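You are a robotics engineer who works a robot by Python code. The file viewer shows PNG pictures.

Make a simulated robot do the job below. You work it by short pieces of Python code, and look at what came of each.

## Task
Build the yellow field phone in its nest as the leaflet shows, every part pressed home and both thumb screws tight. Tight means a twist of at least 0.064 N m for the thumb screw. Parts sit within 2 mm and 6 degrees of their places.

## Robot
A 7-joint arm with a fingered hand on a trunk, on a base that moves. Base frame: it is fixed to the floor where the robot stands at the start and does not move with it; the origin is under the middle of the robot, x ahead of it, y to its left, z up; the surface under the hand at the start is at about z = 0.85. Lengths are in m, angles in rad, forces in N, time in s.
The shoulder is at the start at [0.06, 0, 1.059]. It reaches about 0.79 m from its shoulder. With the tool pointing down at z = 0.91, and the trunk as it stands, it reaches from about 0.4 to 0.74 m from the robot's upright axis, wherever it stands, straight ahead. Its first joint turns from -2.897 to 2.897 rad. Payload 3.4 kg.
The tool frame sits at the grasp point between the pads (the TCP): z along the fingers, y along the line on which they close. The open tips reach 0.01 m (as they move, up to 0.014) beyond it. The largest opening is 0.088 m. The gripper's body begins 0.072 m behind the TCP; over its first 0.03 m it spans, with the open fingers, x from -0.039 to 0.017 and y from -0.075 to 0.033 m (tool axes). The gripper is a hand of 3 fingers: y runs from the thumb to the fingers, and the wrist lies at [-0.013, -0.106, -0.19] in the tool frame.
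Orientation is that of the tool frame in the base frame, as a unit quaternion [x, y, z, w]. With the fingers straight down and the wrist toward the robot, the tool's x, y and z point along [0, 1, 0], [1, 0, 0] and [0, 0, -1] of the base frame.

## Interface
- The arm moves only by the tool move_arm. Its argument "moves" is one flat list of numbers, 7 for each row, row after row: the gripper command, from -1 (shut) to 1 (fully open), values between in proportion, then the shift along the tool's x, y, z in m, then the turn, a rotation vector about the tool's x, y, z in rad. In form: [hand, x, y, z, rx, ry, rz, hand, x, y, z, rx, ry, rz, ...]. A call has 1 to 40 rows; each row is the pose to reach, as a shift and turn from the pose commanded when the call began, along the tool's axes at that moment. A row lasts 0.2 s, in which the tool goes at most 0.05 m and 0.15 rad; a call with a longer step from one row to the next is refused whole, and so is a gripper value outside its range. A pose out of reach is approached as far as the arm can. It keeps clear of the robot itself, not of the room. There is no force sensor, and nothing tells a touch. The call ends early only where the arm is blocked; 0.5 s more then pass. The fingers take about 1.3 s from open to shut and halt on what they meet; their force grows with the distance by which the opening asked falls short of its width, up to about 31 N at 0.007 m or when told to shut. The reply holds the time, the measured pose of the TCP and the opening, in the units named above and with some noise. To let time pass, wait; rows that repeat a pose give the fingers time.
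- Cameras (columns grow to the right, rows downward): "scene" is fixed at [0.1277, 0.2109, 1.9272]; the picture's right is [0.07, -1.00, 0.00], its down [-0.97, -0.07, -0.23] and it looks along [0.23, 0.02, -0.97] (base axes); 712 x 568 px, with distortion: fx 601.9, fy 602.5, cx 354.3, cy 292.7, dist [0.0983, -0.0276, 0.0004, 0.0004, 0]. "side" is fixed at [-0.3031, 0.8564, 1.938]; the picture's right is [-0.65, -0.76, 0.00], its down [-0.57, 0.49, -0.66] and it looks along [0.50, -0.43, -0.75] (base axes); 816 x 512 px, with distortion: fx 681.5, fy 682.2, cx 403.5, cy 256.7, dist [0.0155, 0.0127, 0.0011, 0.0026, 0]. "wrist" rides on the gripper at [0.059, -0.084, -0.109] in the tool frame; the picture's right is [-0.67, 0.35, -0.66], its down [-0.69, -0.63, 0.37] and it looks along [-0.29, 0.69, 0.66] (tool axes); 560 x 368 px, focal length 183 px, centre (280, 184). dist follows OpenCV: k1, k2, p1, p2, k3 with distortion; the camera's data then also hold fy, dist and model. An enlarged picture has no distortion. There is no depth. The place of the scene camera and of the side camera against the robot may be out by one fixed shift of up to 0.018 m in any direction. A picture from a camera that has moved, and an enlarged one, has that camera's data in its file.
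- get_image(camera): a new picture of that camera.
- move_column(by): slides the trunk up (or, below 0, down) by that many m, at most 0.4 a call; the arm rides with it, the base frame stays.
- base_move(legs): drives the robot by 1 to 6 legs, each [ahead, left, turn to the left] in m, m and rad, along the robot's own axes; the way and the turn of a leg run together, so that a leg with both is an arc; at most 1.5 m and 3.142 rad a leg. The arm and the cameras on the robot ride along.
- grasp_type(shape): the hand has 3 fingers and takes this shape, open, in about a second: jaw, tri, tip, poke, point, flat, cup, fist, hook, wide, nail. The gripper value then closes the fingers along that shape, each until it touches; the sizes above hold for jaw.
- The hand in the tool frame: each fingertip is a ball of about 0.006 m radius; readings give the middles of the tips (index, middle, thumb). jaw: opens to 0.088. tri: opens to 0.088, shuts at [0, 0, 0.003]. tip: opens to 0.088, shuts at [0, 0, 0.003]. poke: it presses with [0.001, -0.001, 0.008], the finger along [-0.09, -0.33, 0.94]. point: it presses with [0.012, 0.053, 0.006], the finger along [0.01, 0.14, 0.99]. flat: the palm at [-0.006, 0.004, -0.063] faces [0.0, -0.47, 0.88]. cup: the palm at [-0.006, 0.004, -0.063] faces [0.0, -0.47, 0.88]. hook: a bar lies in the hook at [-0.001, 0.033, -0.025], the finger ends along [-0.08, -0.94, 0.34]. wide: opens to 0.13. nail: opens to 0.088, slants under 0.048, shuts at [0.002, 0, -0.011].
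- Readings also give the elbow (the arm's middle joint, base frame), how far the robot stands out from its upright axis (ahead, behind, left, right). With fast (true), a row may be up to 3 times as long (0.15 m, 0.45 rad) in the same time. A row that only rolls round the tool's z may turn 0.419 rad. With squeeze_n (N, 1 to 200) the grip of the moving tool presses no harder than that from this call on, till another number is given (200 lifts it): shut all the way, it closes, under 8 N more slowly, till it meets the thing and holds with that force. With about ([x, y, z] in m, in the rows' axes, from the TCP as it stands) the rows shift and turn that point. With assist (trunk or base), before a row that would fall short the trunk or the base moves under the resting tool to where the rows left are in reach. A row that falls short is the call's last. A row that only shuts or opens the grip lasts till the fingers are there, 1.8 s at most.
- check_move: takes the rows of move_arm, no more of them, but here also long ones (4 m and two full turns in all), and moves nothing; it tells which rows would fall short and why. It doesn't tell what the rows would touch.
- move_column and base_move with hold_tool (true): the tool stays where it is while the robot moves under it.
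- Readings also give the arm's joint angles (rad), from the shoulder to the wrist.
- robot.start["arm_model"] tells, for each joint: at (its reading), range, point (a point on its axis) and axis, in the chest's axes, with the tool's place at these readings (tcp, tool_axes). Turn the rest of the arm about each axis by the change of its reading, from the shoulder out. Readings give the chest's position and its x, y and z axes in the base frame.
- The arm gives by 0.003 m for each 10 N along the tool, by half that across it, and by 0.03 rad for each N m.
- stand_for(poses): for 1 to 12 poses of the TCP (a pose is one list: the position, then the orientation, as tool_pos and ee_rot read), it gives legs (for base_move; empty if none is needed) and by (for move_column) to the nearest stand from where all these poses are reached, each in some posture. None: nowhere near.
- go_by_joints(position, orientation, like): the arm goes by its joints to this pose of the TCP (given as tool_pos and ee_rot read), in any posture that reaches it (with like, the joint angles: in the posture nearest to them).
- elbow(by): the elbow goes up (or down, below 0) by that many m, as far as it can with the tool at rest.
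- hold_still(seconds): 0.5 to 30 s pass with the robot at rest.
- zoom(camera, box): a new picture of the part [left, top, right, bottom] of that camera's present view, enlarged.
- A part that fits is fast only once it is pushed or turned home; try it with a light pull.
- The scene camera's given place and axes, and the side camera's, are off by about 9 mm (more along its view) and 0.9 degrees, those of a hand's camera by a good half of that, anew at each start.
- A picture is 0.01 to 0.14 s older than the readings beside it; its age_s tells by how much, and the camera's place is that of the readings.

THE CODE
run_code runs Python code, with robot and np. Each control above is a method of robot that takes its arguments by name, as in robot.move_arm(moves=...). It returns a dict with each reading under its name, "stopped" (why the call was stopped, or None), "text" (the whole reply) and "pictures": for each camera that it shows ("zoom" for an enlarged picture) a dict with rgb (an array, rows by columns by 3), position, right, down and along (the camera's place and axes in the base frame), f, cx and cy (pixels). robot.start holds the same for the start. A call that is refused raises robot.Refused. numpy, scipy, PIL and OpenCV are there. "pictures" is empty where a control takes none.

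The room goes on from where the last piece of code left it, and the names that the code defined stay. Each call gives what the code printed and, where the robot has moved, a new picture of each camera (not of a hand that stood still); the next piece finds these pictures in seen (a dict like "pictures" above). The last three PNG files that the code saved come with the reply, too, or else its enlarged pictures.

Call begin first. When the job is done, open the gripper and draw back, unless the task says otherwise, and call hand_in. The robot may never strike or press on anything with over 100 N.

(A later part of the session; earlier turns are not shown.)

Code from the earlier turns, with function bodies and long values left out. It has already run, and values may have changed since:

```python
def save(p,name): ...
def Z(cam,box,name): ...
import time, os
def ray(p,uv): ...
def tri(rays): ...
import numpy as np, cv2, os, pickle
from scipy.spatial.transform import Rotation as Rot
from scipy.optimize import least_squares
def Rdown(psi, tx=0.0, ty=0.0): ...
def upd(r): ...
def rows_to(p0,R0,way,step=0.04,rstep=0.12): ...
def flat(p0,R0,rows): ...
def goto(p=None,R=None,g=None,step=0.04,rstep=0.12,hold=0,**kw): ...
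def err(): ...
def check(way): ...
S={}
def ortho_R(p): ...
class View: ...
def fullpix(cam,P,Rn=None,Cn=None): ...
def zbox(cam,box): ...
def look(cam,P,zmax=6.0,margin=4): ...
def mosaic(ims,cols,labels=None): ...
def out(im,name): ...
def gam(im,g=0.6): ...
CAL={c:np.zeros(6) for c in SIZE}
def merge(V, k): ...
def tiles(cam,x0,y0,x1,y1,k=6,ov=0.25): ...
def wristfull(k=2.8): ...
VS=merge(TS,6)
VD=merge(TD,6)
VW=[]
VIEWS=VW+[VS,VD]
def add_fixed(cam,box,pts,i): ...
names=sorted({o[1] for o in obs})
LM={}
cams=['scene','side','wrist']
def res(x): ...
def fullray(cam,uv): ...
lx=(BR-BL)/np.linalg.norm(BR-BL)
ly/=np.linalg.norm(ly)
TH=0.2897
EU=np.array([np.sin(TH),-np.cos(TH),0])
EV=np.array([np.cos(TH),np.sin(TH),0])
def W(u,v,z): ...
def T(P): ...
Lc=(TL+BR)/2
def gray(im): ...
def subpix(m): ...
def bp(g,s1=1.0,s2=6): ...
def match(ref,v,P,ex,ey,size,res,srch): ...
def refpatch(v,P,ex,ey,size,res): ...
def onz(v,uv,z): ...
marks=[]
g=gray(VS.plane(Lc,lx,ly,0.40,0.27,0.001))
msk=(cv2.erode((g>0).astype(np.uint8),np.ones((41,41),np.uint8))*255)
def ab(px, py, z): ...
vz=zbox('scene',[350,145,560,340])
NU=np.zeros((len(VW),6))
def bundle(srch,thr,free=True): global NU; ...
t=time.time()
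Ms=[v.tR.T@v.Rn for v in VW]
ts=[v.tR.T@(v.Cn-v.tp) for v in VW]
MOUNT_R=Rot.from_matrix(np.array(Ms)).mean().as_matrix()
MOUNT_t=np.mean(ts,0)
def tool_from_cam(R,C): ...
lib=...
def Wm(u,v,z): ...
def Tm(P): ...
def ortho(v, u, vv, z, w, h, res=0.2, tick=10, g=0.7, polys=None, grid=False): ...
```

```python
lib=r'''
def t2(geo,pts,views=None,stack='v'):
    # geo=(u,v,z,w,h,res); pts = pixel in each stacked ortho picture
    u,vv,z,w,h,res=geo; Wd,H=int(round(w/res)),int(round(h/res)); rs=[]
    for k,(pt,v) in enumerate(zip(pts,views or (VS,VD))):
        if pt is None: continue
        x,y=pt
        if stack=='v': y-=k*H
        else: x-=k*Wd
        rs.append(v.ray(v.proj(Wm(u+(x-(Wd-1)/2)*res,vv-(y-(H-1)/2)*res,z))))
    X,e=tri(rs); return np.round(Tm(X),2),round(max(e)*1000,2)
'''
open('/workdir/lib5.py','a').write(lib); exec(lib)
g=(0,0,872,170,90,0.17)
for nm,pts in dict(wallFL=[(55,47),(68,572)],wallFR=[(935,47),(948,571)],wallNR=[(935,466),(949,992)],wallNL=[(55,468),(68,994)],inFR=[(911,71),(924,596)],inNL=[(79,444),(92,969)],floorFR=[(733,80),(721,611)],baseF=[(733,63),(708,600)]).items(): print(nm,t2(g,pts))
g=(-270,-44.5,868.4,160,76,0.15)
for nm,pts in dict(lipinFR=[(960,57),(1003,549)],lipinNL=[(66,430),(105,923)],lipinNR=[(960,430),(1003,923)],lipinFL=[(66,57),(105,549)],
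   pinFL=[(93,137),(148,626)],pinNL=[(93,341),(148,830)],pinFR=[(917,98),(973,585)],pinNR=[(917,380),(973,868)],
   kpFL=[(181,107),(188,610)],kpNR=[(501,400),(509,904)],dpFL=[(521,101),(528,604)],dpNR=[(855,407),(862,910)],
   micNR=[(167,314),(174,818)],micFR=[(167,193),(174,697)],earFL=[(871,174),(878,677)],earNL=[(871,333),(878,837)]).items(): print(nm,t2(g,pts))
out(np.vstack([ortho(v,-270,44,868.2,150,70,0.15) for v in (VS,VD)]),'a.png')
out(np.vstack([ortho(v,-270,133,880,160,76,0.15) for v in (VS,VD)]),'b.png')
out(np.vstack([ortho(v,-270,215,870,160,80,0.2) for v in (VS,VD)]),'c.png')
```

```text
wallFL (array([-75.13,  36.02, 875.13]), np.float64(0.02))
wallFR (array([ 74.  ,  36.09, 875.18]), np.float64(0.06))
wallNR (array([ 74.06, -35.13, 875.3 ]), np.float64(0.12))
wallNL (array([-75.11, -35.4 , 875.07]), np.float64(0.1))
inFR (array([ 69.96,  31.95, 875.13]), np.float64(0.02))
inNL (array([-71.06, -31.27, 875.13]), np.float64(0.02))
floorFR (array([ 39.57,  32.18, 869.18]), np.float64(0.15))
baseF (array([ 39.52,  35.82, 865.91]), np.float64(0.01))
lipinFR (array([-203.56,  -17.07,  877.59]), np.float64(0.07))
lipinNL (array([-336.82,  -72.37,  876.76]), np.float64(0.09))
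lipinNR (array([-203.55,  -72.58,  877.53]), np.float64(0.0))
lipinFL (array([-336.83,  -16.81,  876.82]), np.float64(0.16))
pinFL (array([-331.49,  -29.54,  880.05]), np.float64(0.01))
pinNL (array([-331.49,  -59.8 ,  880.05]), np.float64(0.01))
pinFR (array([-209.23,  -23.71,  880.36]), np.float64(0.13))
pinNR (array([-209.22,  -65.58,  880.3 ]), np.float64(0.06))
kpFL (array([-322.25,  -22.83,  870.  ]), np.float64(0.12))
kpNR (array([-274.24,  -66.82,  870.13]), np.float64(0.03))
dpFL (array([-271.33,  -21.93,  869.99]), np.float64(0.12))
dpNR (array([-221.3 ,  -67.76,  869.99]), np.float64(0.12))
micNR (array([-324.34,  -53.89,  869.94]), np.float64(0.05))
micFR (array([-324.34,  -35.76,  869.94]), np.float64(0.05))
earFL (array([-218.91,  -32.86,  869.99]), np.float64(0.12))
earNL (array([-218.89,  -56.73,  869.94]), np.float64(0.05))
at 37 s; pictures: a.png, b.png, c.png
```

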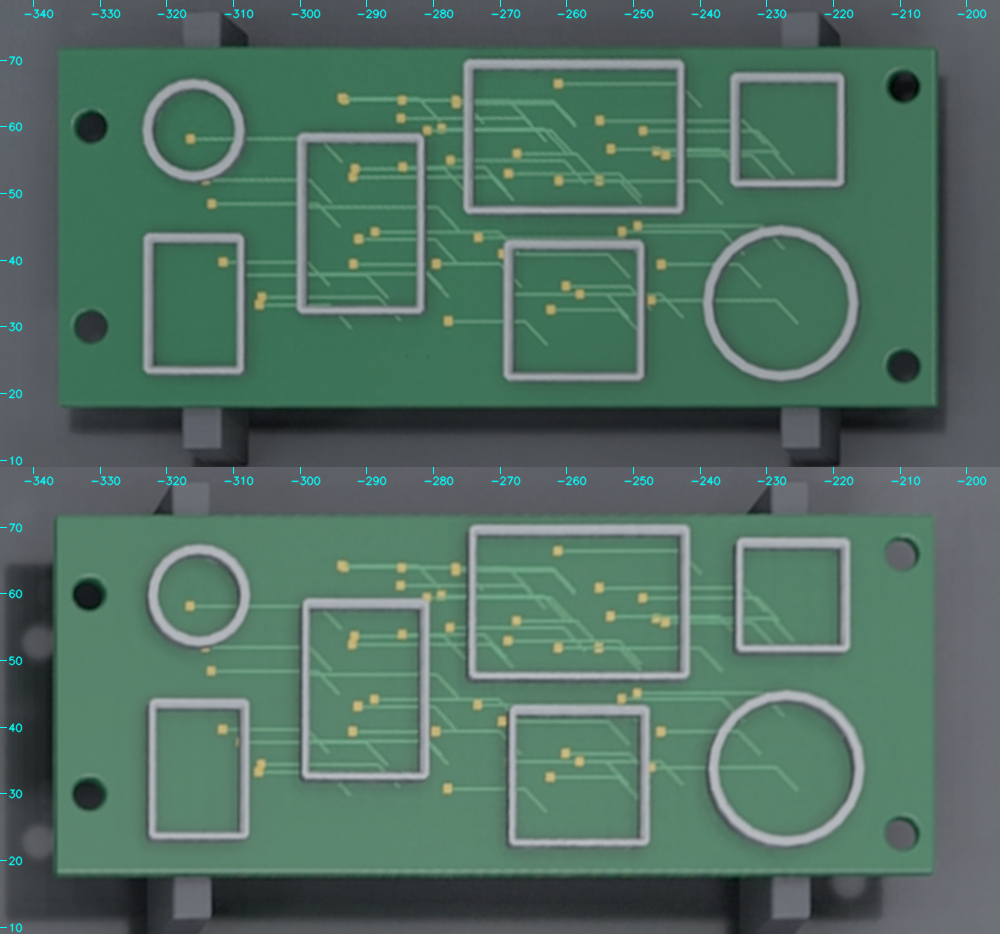

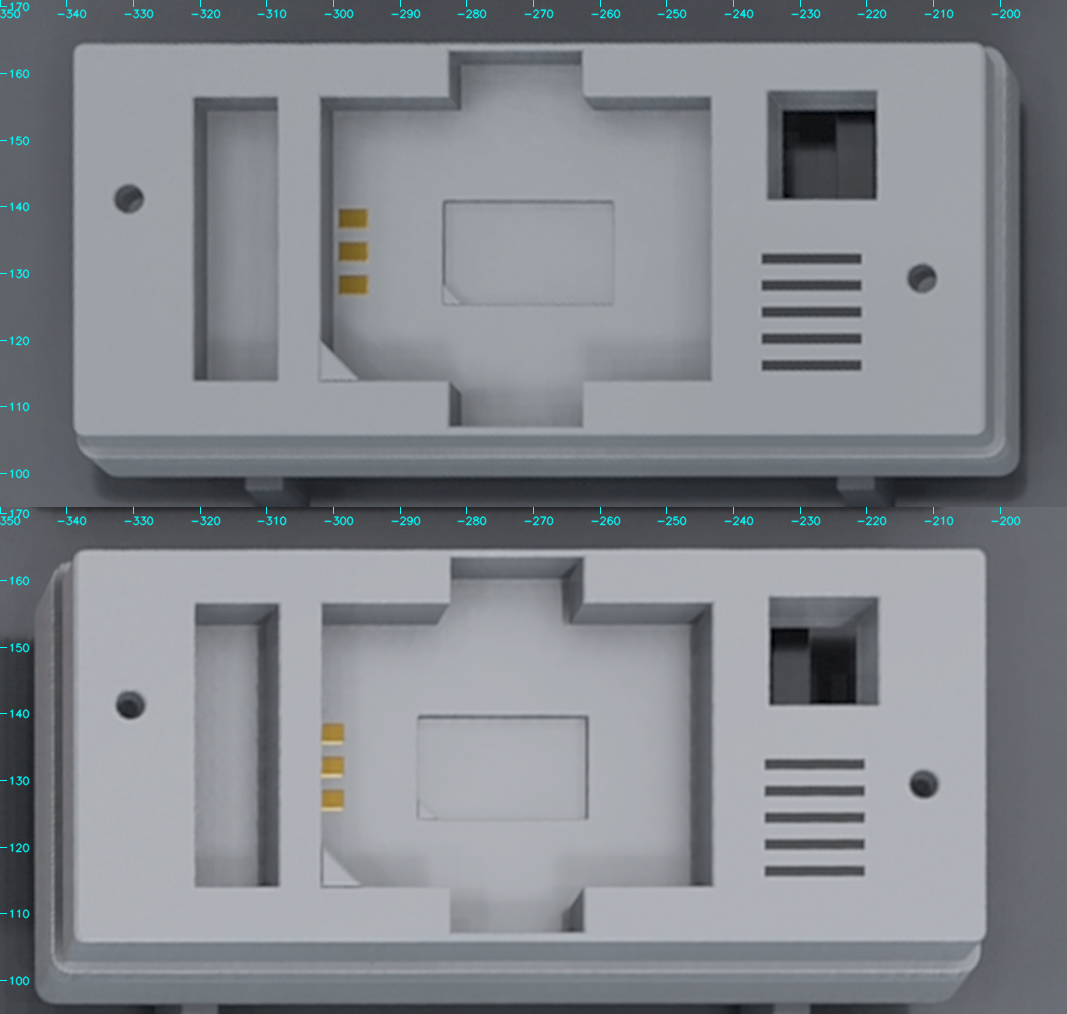

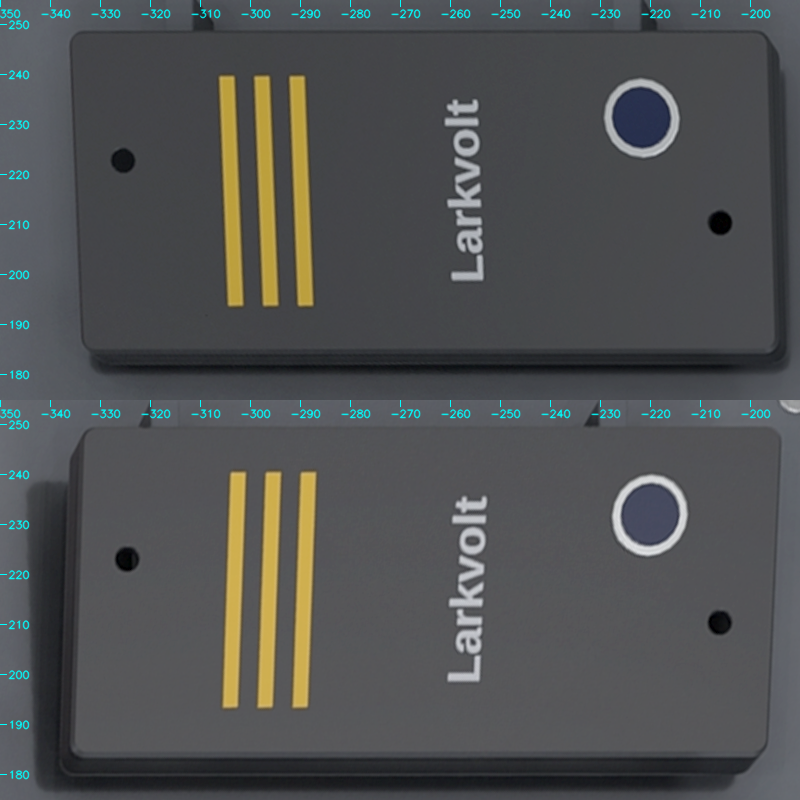

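```python
g=(-270,215,870,160,80,0.2)
for nm,pts in dict(s1F=[(219,76),(231,472)],s1N=[(228,305),(222,707)],s3F=[(304,76),(317,472)],s3N=[(313,305),(307,707)],holeL=[(123,160),(127,559)],holeR=[(720,222.5),(720,622.5)],lens=[(641.5,118),(650,515)]).items(): print('cover',nm,t2(g,pts))
g=(-270,133,880,160,76,0.15)
for nm,pts in dict(holeL=[(129,198.5),(130,705)],holeR=[(922,278),(923.5,784.5)],antFL=[(194,97),(195,604)],antNR=[(278,380),(279,886)],antfloorFR=[(278,110),(257,625)],batFL=[(320,97),(321,603)],batNR=[(711,380),(713,886)],batfloorFR=[(712,110),(690,624)],
   simFL=[(443,200),(417,715)],simFR=[(613,200),(588,715)],simNR=[(613,304),(588,819)],notchF=[(449,51),(450,558)],notchN=[(583,427),(585,933)],camFL=[(767,91),(769,598)],camNR=[(877,199),(879,705)]).items(): print('frame',nm,t2(g,pts))
g=(-270,44,868.2,150,70,0.15)
for nm,pts in dict(hFL=[(91,127),(89.5,594)],hNL=[(91,326.5),(89.5,793.5)],hFR=[(903.5,86),(902,553)],hNR=[(903.5,365.5),(902,833)],motor=[(193.5,130),(199,596)],spk=[(780.5,303),(786.5,768)],
  blueFL=[(147,237),(153,703)],blueNR=[(240,371),(246,836)],purFL=[(301,137),(306,602)],purNR=[(420,311),(426,776)],shFL=[(468,64),(473,529)],shNR=[(680,210),(686,676)],brFL=[(507,244),(512,709)],brNR=[(640,377),(646,843)],camFL=[(734,77),(739,542)],camNR=[(841,183),(847,649)]).items(): print('pcb',nm,t2(g,pts))
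out(np.hstack([ortho(v,245,122,857,130,140,0.2) for v in (VS,VD)]),'a.png')
out(np.hstack([ortho(v,390,122,857,130,140,0.2) for v in (VS,VD)]),'b.png')
vv=look('side',[Wm(-350,170,860),Wm(-190,260,880),Wm(-350,260,860),Wm(-190,170,860)]); out(gam(vv.rgb,0.6),'c.png')
```

```text
cover s1F (array([-304.88,  238.12,  873.42]), np.float64(0.01))
cover s1N (array([-304.91,  194.62,  868.28]), np.float64(0.01))
cover s3F (array([-287.83,  237.97,  873.68]), np.float64(0.02))
cover s3N (array([-287.88,  194.62,  868.28]), np.float64(0.01))
cover holeL (array([-324.87,  222.37,  871.12]), np.float64(0.02))
cover holeR (array([-205.9,  210.4,  870. ]), np.float64(0.0))
cover lens (array([-220.93,  230.21,  872.43]), np.float64(0.02))
frame holeL (array([-330.52,  141.1 ,  880.22]), np.float64(0.01))
frame holeR (array([-211.56,  129.14,  880.32]), np.float64(0.0))
frame antFL (array([-320.77,  156.3 ,  880.19]), np.float64(0.02))
frame antNR (array([-308.18,  113.91,  880.25]), np.float64(0.04))
frame antfloorFR (array([-309.87,  156.13,  875.47]), np.float64(0.08))
frame batFL (array([-301.88,  156.35,  880.25]), np.float64(0.04))
frame batNR (array([-243.18,  113.82,  880.44]), np.float64(0.02))
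frame batfloorFR (array([-244.56,  156.27,  875.33]), np.float64(0.01))
frame simFL (array([-285.39,  143.04,  874.49]), np.float64(0.03))
frame simFR (array([-259.68,  142.95,  874.68]), np.float64(0.01))
frame simNR (array([-259.68,  127.27,  874.68]), np.float64(0.01))
frame notchF (array([-282.52,  163.2 ,  880.2 ]), np.float64(0.02))
frame notchN (array([-262.37,  106.77,  880.44]), np.float64(0.02))
frame camFL (array([-234.77,  157.1 ,  880.39]), np.float64(0.04))
frame camNR (array([-218.29,  140.96,  880.44]), np.float64(0.02))
pcb hFL (array([-331.4 ,   60.02,  867.91]), np.float64(0.03))
pcb hNL (array([-331.4 ,   30.08,  867.91]), np.float64(0.03))
pcb hFR (array([-209.49,   66.17,  867.9 ]), np.float64(0.03))
pcb hNR (array([-209.49,   24.21,  867.88]), np.float64(0.0))
pcb motor (array([-315.46,   59.07,  869.33]), np.float64(0.05))
pcb spk (array([-227.49,   33.16,  869.49]), np.float64(0.0))
pcb blueFL (array([-322.39,   43.  ,  869.43]), np.float64(0.06))
pcb blueNR (array([-308.46,   22.97,  869.49]), np.float64(0.0))
pcb purFL (array([-299.4 ,   58.11,  869.29]), np.float64(0.03))
pcb purNR (array([-281.5 ,   31.96,  869.49]), np.float64(0.0))
pcb shFL (array([-274.38,   69.05,  869.29]), np.float64(0.03))
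pcb shNR (array([-242.53,   47.04,  869.43]), np.float64(0.06))
pcb brFL (array([-268.53,   42.07,  869.29]), np.float64(0.03))
pcb brNR (array([-248.53,   22.02,  869.43]), np.float64(0.06))
pcb camFL (array([-234.52,   67.1 ,  869.29]), np.float64(0.03))
pcb camNR (array([-218.41,   51.08,  869.44]), np.float64(0.06))
at 37 s; pictures: a.png, b.png, c.png
```

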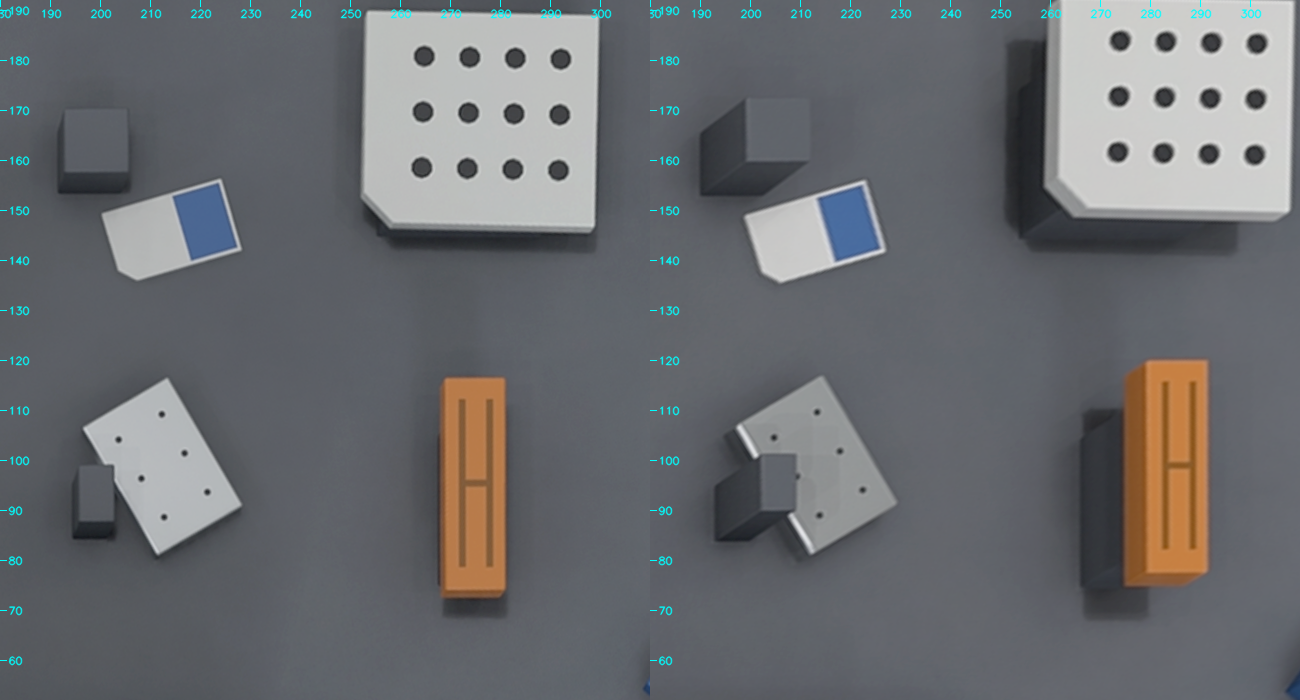

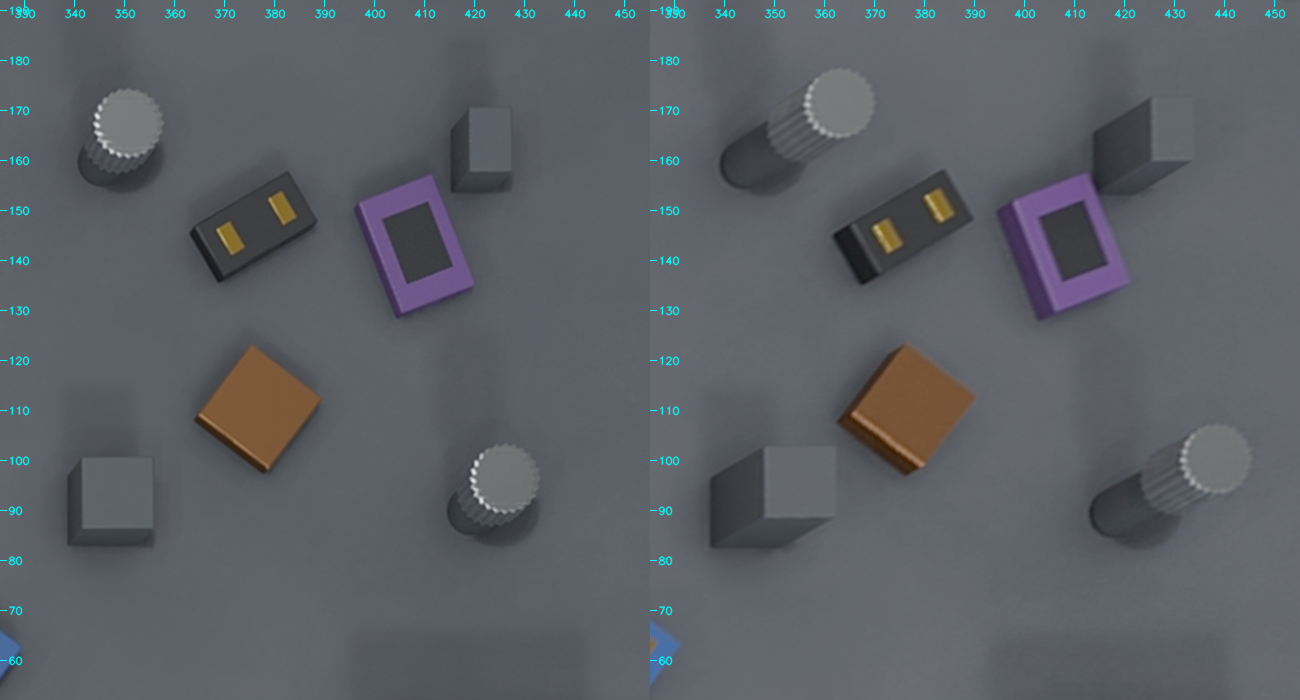

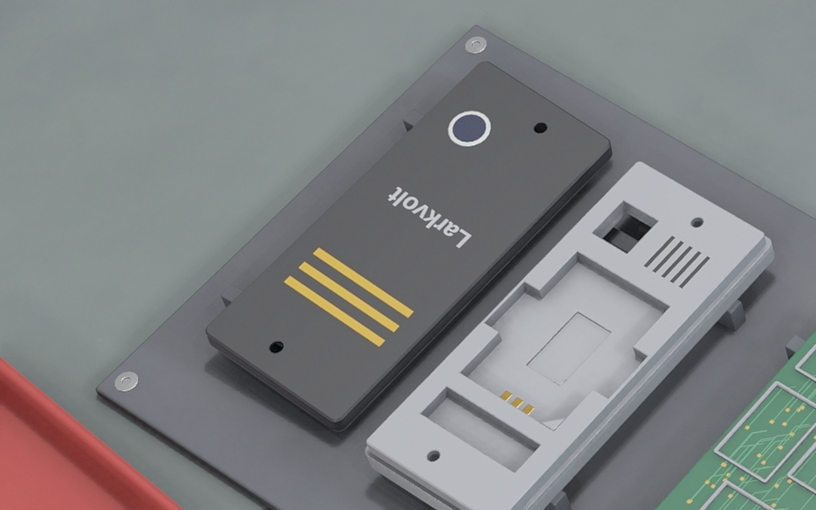

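```python
g=(245,122,857,130,140,0.2)
for nm,pts in dict(simFL=[(101,213),(744,215)],simFR=[(220,179),(865,180)],simNR=[(242,250),(886,251)],shL=[(83,428),(740,424)],shF=[(167,378),(822,375)],shR=[(242,505),(897,502)],shN=[(158,553),(813,552)],
  antFL=[(445,378),(1147,360)],antFR=[(505,378),(1208,360)],antNR=[(505,589),(1208,571)],kpd1=[(424,56),(1120,41)],kpd2=[(558,170),(1254,154)],kpNR=[(595,227),(1290,211)],ped1FL=[(64,108),(746,98)],ped1NR=[(128,171),(810,161)],ped2FL=[(79,465),(761,454)],ped2NR=[(114,521),(797,510)]).items(): print(nm,t2(g,pts,stack='h'))
g=(390,122,857,130,140,0.2)
for nm,pts in dict(scr1=[(128,122),(840,103)],scr2=[(505,478),(1216,458)],earF=[(288,172),(945,169)],earR=[(317,221),(973,218)],earN=[(221,277),(878,275)],earL=[(193,227),(850,225)],purF=[(432,175),(1088,173)],purR=[(474,286),(1130,283)],purN=[(401,313),(1057,311)],purL=[(359,201),(1014,199)],brF=[(253,346),(906,344)],brR=[(321,399),(975,397)],brN=[(268,467),(923,465)],brL=[(199,413),(854,411)],ped3FL=[(81,457),(764,446)],ped3NR=[(153,528),(836,517)],ped4FL=[(469,107),(1151,97)],ped4NR=[(511,170),(1193,160)]).items(): print(nm,t2(g,pts,stack='h'))
out(np.hstack([ortho(v,240,-5,857,130,140,0.2) for v in (VS,VD)]),'a.png')
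out(np.hstack([ortho(v,378,-2,857,156,150,0.24) for v in (VS,VD)]),'b.png')
```

```text
simFL (array([200.54, 150.08, 854.98]), np.float64(0.02))
simFR (array([224.29, 156.7 , 855.58]), np.float64(0.06))
simNR (array([228.73, 142.61, 855.3 ]), np.float64(0.09))
shL (array([196.4 , 105.76, 859.1 ]), np.float64(0.16))
shF (array([213.26, 115.91, 858.5 ]), np.float64(0.13))
shR (array([228.24,  90.54, 858.51]), np.float64(0.13))
shN (array([211.52,  80.8 , 858.41]), np.float64(0.06))
antFL (array([266.26, 111.29, 871.88]), np.float64(0.1))
antFR (array([278.05, 111.17, 872.15]), np.float64(0.07))
antNR (array([278.04,  69.57, 872.16]), np.float64(0.07))
kpd1 (array([262.46, 175.39, 870.15]), np.float64(0.01))
kpd2 (array([288.9 , 152.95, 870.19]), np.float64(0.1))
kpNR (array([296.26, 141.82, 869.92]), np.float64(0.13))
ped1FL (array([191.84, 166.65, 866.16]), np.float64(0.03))
ped1NR (array([204.52, 154.16, 866.16]), np.float64(0.03))
ped2FL (array([194.78,  95.95, 866.21]), np.float64(0.06))
ped2NR (array([201.69,  84.73, 866.48]), np.float64(0.03))
scr1 (array([346.03, 160.5 , 874.62]), np.float64(0.1))
scr2 (array([420.23,  90.67, 874.39]), np.float64(0.02))
earF (array([382.08, 156.78, 859.05]), np.float64(0.07))
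earR (array([387.94, 147.14, 858.77]), np.float64(0.1))
earN (array([368.73, 135.75, 859.01]), np.float64(0.02))
earL (array([363.14, 145.73, 859.01]), np.float64(0.02))
purF (array([410.94, 156.24, 858.74]), np.float64(0.01))
purR (array([419.29, 134.16, 858.77]), np.float64(0.1))
purN (array([404.75, 128.69, 858.74]), np.float64(0.0))
purL (array([396.44, 151.19, 858.46]), np.float64(0.03))
brF (array([375.41, 122.48, 857.91]), np.float64(0.09))
brR (array([388.93, 111.76, 858.19]), np.float64(0.07))
brN (array([378.26,  98.06, 858.46]), np.float64(0.04))
brL (array([364.48, 108.84, 858.46]), np.float64(0.03))
ped3FL (array([338.85,  97.41, 866.48]), np.float64(0.03))
ped3NR (array([353.12,  83.34, 866.48]), np.float64(0.03))
ped4FL (array([415.87, 166.84, 866.18]), np.float64(0.03))
ped4NR (array([424.2 , 154.35, 866.18]), np.float64(0.03))
at 37 s; pictures: a.png, b.png
```

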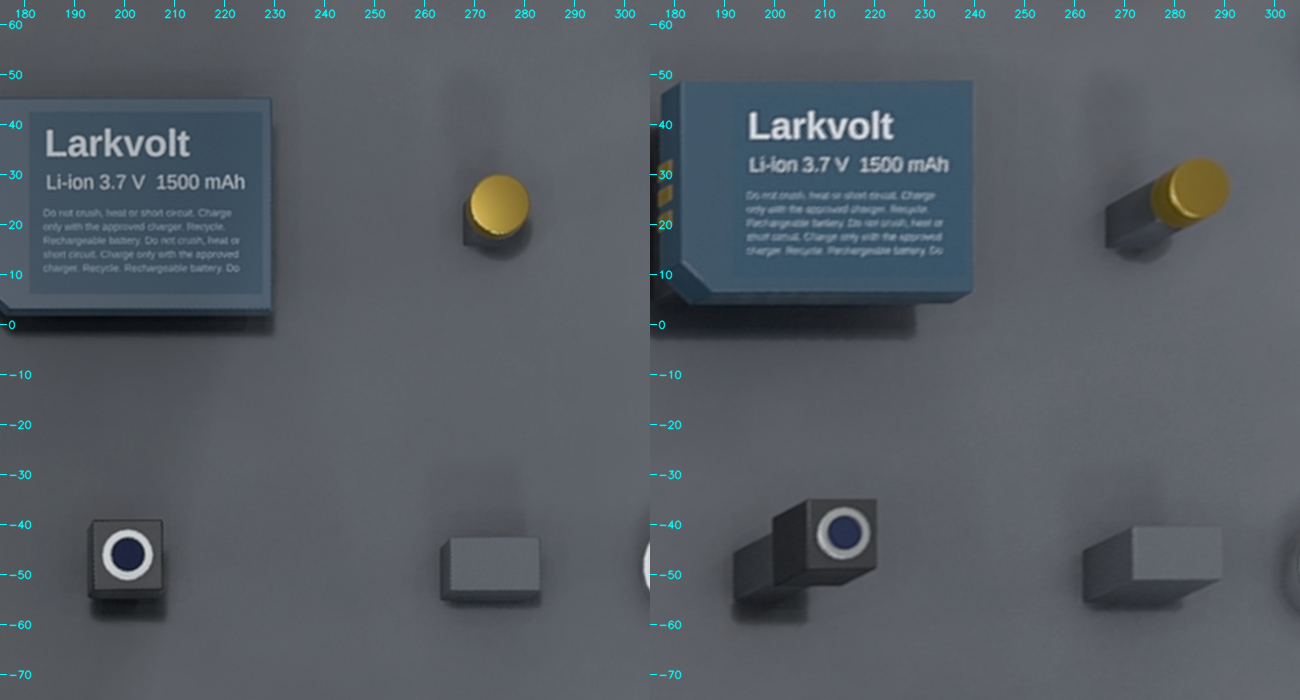

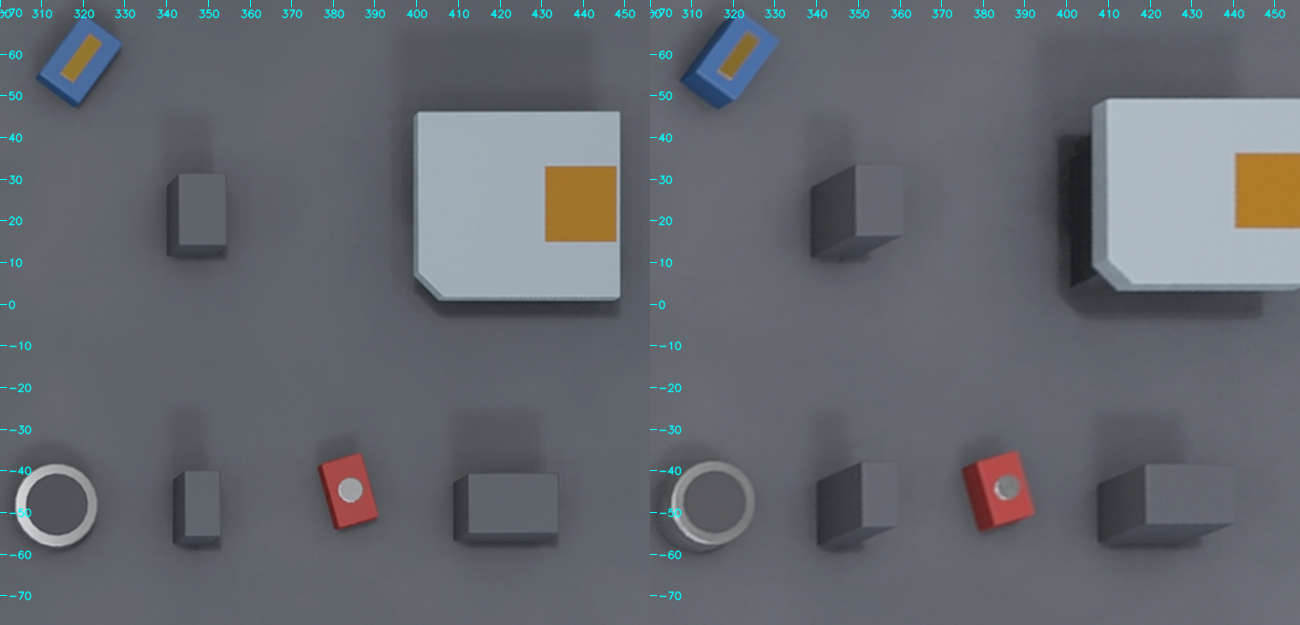

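```python
g=(240,-5,857,130,140,0.2)
for nm,pts in dict(batFR=[(272,97),(973,81)],batNR=[(271,308),(973,292)],motor=[(499.5,204),(1200,187.5)],camFL=[(93,520),(807,499)],camNR=[(163,589),(877,569)],lens=[(128,554),(843.5,533)],ped5FL=[(450,537),(1132,527)],ped5NR=[(541,590),(1222,580)]).items(): print(nm,t2(g,pts,stack='h'))
g=(378,-2,857,156,150,0.24)
for nm,pts in dict(blueR=[(122,43),(779,41)],blueN=[(80,102),(737,100)],blueL=[(41,73),(698,71)],dpFL=[(418,111),(1108,98)],dpFR=[(620,111),(1310,98)],dpN=[(443,296),(1133,283)],spk=[(57,504),(715,502)],micFL=[(322,464),(979,462)],micFR=[(360,453),(1017,451)],micNR=[(378,516),(1034,514)],micNL=[(339,527),(996,525)],
  ped6FL=[(179,174),(856,166)],ped6NR=[(226,244),(903,236)],ped7FL=[(185,471),(862,462)],ped7NR=[(220,535),(897,526)],ped8FL=[(469,474),(1146,464)],ped8NR=[(558,533),(1235,524)]).items(): print(nm,t2(g,pts,stack='h'))
goto(Wm(0,60,1000),Rdown(TH))
for shp in ['jaw','tri','tip','nail']:
    r=upd(robot.grasp_type(shape=shp)); S['g']=1.0
    for gg in [1,0.4,0.0,-0.2,-0.4,-0.6,-0.8,-1]:
        r=goto(g=gg,hold=2); print(shp,gg,r['finger_gap'],(np.array(r['fingertips'])*1000).round(1).tolist())
```

```text
batFR (array([227.31,  41.43, 871.53]), np.float64(0.05))
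batNR (array([227.08,  -0.28, 871.78]), np.float64(0.08))
motor (array([272.19,  20.41, 871.42]), np.float64(0.01))
camFL (array([191.55, -42.66, 875.21]), np.float64(0.02))
camNR (array([205.34, -56.3 , 875.15]), np.float64(0.07))
lens (array([198.39, -49.46, 875.6 ]), np.float64(0.03))
ped5FL (array([263.41, -44.31, 866.15]), np.float64(0.04))
ped5NR (array([281.5 , -54.74, 865.89]), np.float64(0.01))
blueR (array([328.81,  61.82, 859.41]), np.float64(0.03))
blueN (array([318.76,  47.7 , 859.41]), np.float64(0.03))
blueL (array([309.42,  54.64, 859.41]), np.float64(0.03))
dpFL (array([396.14,  42.44, 870.72]), np.float64(0.0))
dpFR (array([443.99,  42.44, 870.72]), np.float64(0.0))
dpN (array([402.06,  -1.39, 870.72]), np.float64(0.0))
spk (array([313.19, -48.66, 859.72]), np.float64(0.07))
micFL (array([376.71, -38.98, 859.4 ]), np.float64(0.03))
micFR (array([385.81, -36.35, 859.4 ]), np.float64(0.03))
micNR (array([390.2 , -51.34, 859.08]), np.float64(0.01))
micNL (array([380.78, -54.07, 859.4 ]), np.float64(0.03))
ped6FL (array([340.71,  28.6 , 866.25]), np.float64(0.09))
ped6NR (array([351.89,  11.95, 866.25]), np.float64(0.09))
ped7FL (array([342.09, -41.96, 866.32]), np.float64(0.02))
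ped7NR (array([350.41, -57.18, 866.32]), np.float64(0.02))
ped8FL (array([409.59, -42.58, 866.4 ]), np.float64(0.14))
ped8NR (array([430.82, -56.71, 866.32]), np.float64(0.02))
jaw 1 0.0875 [[5.8, 48.7, 2.6], [-8.8, 49.8, 3.1], [0.0, -50.1, 0.6]]
jaw 0.4 0.0603 [[5.1, 37.2, 2.8], [-9.6, 37.8, 3.0], [0.2, -36.5, 1.9]]
jaw 0.0 0.0437 [[5.5, 28.6, 2.2], [-8.5, 27.8, 3.5], [-0.9, -28.5, 2.2]]
jaw -0.2 0.0331 [[5.8, 22.6, 2.9], [-8.8, 24.2, 4.1], [0.0, -22.9, 2.0]]
jaw -0.4 0.0234 [[5.1, 19.5, 2.5], [-8.5, 19.1, 2.5], [0.3, -18.3, 2.8]]
jaw -0.6 0.0149 [[4.7, 13.8, 3.1], [-8.8, 15.3, 3.3], [0.2, -11.8, 2.2]]
jaw -0.8 0.0081 [[5.4, 11.0, 3.5], [-8.9, 10.5, 2.9], [0.2, -11.8, 2.9]]
jaw -1 0.0 [[4.8, 0.1, 2.4], [-10.0, 1.9, 3.1], [-2.5, 1.1, 0.7]]
tri 1 0.0812 [[7.0, 48.8, 2.6], [-7.3, 50.3, 2.4], [0.4, -49.9, 0.7]]
tri 0.4 0.0611 [[6.9, 36.8, 4.0], [-8.4, 36.6, 3.5], [-0.3, -36.9, 2.2]]
tri 0.0 0.0441 [[7.4, 27.7, 2.8], [-7.9, 27.8, 2.7], [0.5, -28.8, 2.5]]
tri -0.2 0.0345 [[6.8, 23.7, 2.9], [-8.0, 23.8, 2.9], [0.0, -24.4, 3.3]]
tri -0.4 0.0246 [[7.2, 18.8, 2.8], [-8.3, 19.0, 3.2], [0.0, -17.7, 1.7]]
tri -0.6 0.0155 [[6.9, 14.2, 4.5], [-7.0, 14.1, 3.4], [-0.1, -12.8, 1.8]]
tri -0.8 0.0099 [[6.2, 10.0, 2.9], [-8.4, 9.9, 3.5], [-0.1, -11.5, 2.4]]
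tri -1 0.0003 [[7.2, -2.2, 1.8], [-8.1, 1.0, 1.9], [-0.5, 2.0, 0.7]]
tip 1 0.0802 [[-0.4, 49.1, 2.3], [-8.1, -3.0, -40.0], [-0.4, -49.9, 1.1]]
tip 0.4 0.0641 [[0.4, 37.4, 3.9], [-8.1, -3.0, -40.0], [-0.1, -37.0, 3.1]]
tip 0.0 0.0433 [[-0.1, 26.7, 4.2], [-8.1, -3.0, -40.0], [-0.1, -29.2, 2.7]]
tip -0.2 0.036 [[-0.5, 23.6, 3.6], [-8.1, -3.0, -40.0], [-0.6, -23.5, 2.2]]
tip -0.4 0.0238 [[-0.3, 19.0, 4.1], [-7.3, -2.7, -39.4], [0.1, -19.3, 3.5]]
tip -0.6 0.0164 [[-0.5, 13.9, 3.1], [-6.1, -3.7, -40.0], [0.5, -15.1, 3.1]]
tip -0.8 0.0073 [[0.6, 9.2, 2.5], [-6.1, -3.7, -40.0], [-0.4, -8.4, 1.5]]
tip -1 0.0002 [[5.9, -19.8, -9.6], [-8.3, 2.0, -44.7], [-2.0, 14.3, -7.0]]
nail 1 0.0822 [[0.1, 48.1, 1.8], [-8.1, -2.9, -38.9], [-0.3, -50.3, 0.9]]
nail 0.4 0.0609 [[1.2, 37.1, -3.3], [-8.1, -2.9, -38.9], [0.2, -36.7, -3.7]]
nail 0.0 0.0427 [[0.2, 25.7, -10.1], [-8.1, -2.9, -38.9], [-0.9, -28.5, -11.7]]
nail -0.2 0.0355 [[1.3, 23.0, -11.4], [-8.1, -2.4, -39.2], [0.8, -24.7, -12.0]]
nail -0.4 0.0266 [[1.9, 19.0, -10.2], [-7.5, -2.9, -39.0], [1.9, -19.3, -10.9]]
nail -0.6 0.0173 [[2.6, 13.9, -10.2], [-7.5, -3.2, -39.1], [1.5, -14.8, -11.1]]
nail -0.8 0.0089 [[2.8, 10.2, -11.3], [-7.2, -2.9, -40.2], [1.5, -10.7, -11.5]]
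nail -1 0.0 [[2.8, 1.9, -10.4], [-6.6, -3.1, -44.5], [0.9, -4.1, -12.5]]
at 83 s; pictures: scene, wrist, side
```

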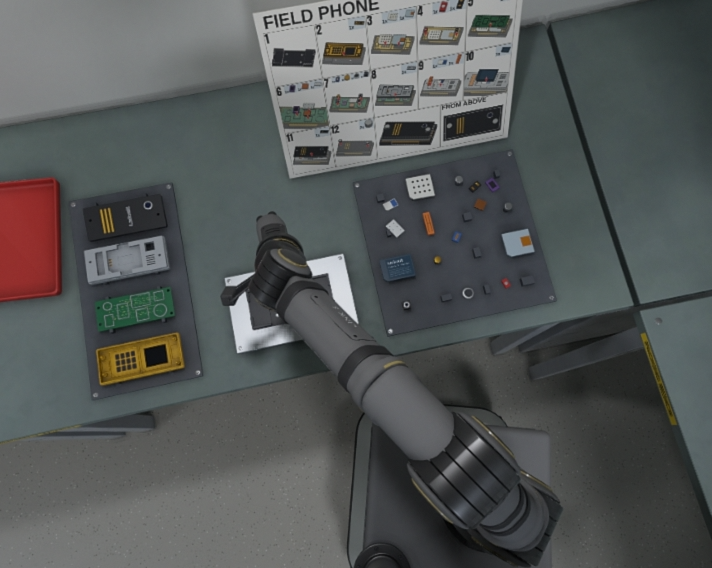

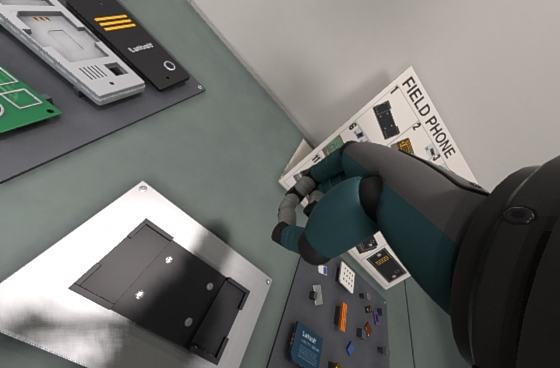

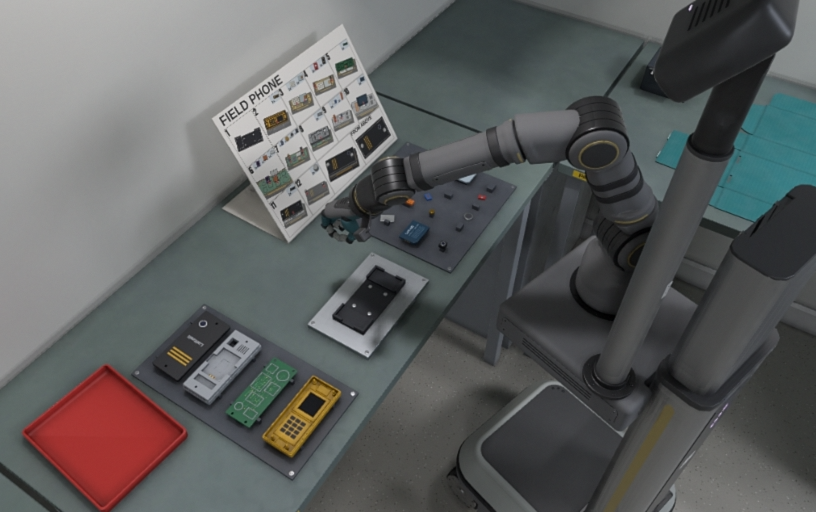

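```python
goto(g=-0.6,hold=2)
P=Wm(0,40,1030); Cs=VD.pose()[1]; d=(Cs-P); d/=np.linalg.norm(d); az=np.arctan2(d[1],d[0]); el=np.arcsin(d[2]); print(az,el)
Rv=Rdown(az-np.pi/2,0,el); print(Rv[:,0],d)
print(check([(P,Rv)]))
goto(P,Rv)
ims=[];ims2=[]
for shp,gg in [('nail',-0.6),('nail',0.05),('tip',-0.6),('jaw',-0.6),('jaw',0.4),('poke',-1)]:
    if S['r']['shape']!=shp: upd(robot.grasp_type(shape=shp)); S['g']=1.0
    r=goto(g=gg,hold=3)
    v=look('side',[P+Rv@np.array([0,a,b]) for a in(-0.05,0.05) for b in (-0.06,0.02)])
    Pc=S['p']+S['R']@np.array([0,0,-0.02])
    im=gam(v.plane(Pc,Rv[:,1],-Rv[:,2],0.11,0.08,0.00025),0.7)
    for zz in (-10,0,10): cv2.line(im,(0,int(160+(20+zz)*4)),(12,int(160+(20+zz)*4)),(0,255,255),1)
    for t_ in r['fingertips']: cv2.circle(im,(int(220+t_[1]*4000),int(240+t_[2]*4000)),24,(255,255,0),1)
    ims.append(im)
    w=look('wrist',[S['p']+Rv@np.array([0,a,b]) for a in(-0.03,0.03) for b in (-0.02,0.015)]); ims2.append(cv2.resize(gam(w.rgb,0.7),(420,276),interpolation=cv2.INTER_AREA))
out(mosaic(ims,3),'a.png'); out(mosaic(ims2,3),'b.png')
```

```text
2.529674998059762 0.8086190091287849
[-0.5652  0.3966  0.7233] [-0.5652  0.3966  0.7233]
every row is in reach
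fingertips at the last pose, as now bent (base frame): [[0.413, 0.369, 1.038], [0.425, 0.338, 1.053], [0.397, 0.343, 1.04]]
at 100 s; pictures: scene, wrist, side, a.png, b.png
```

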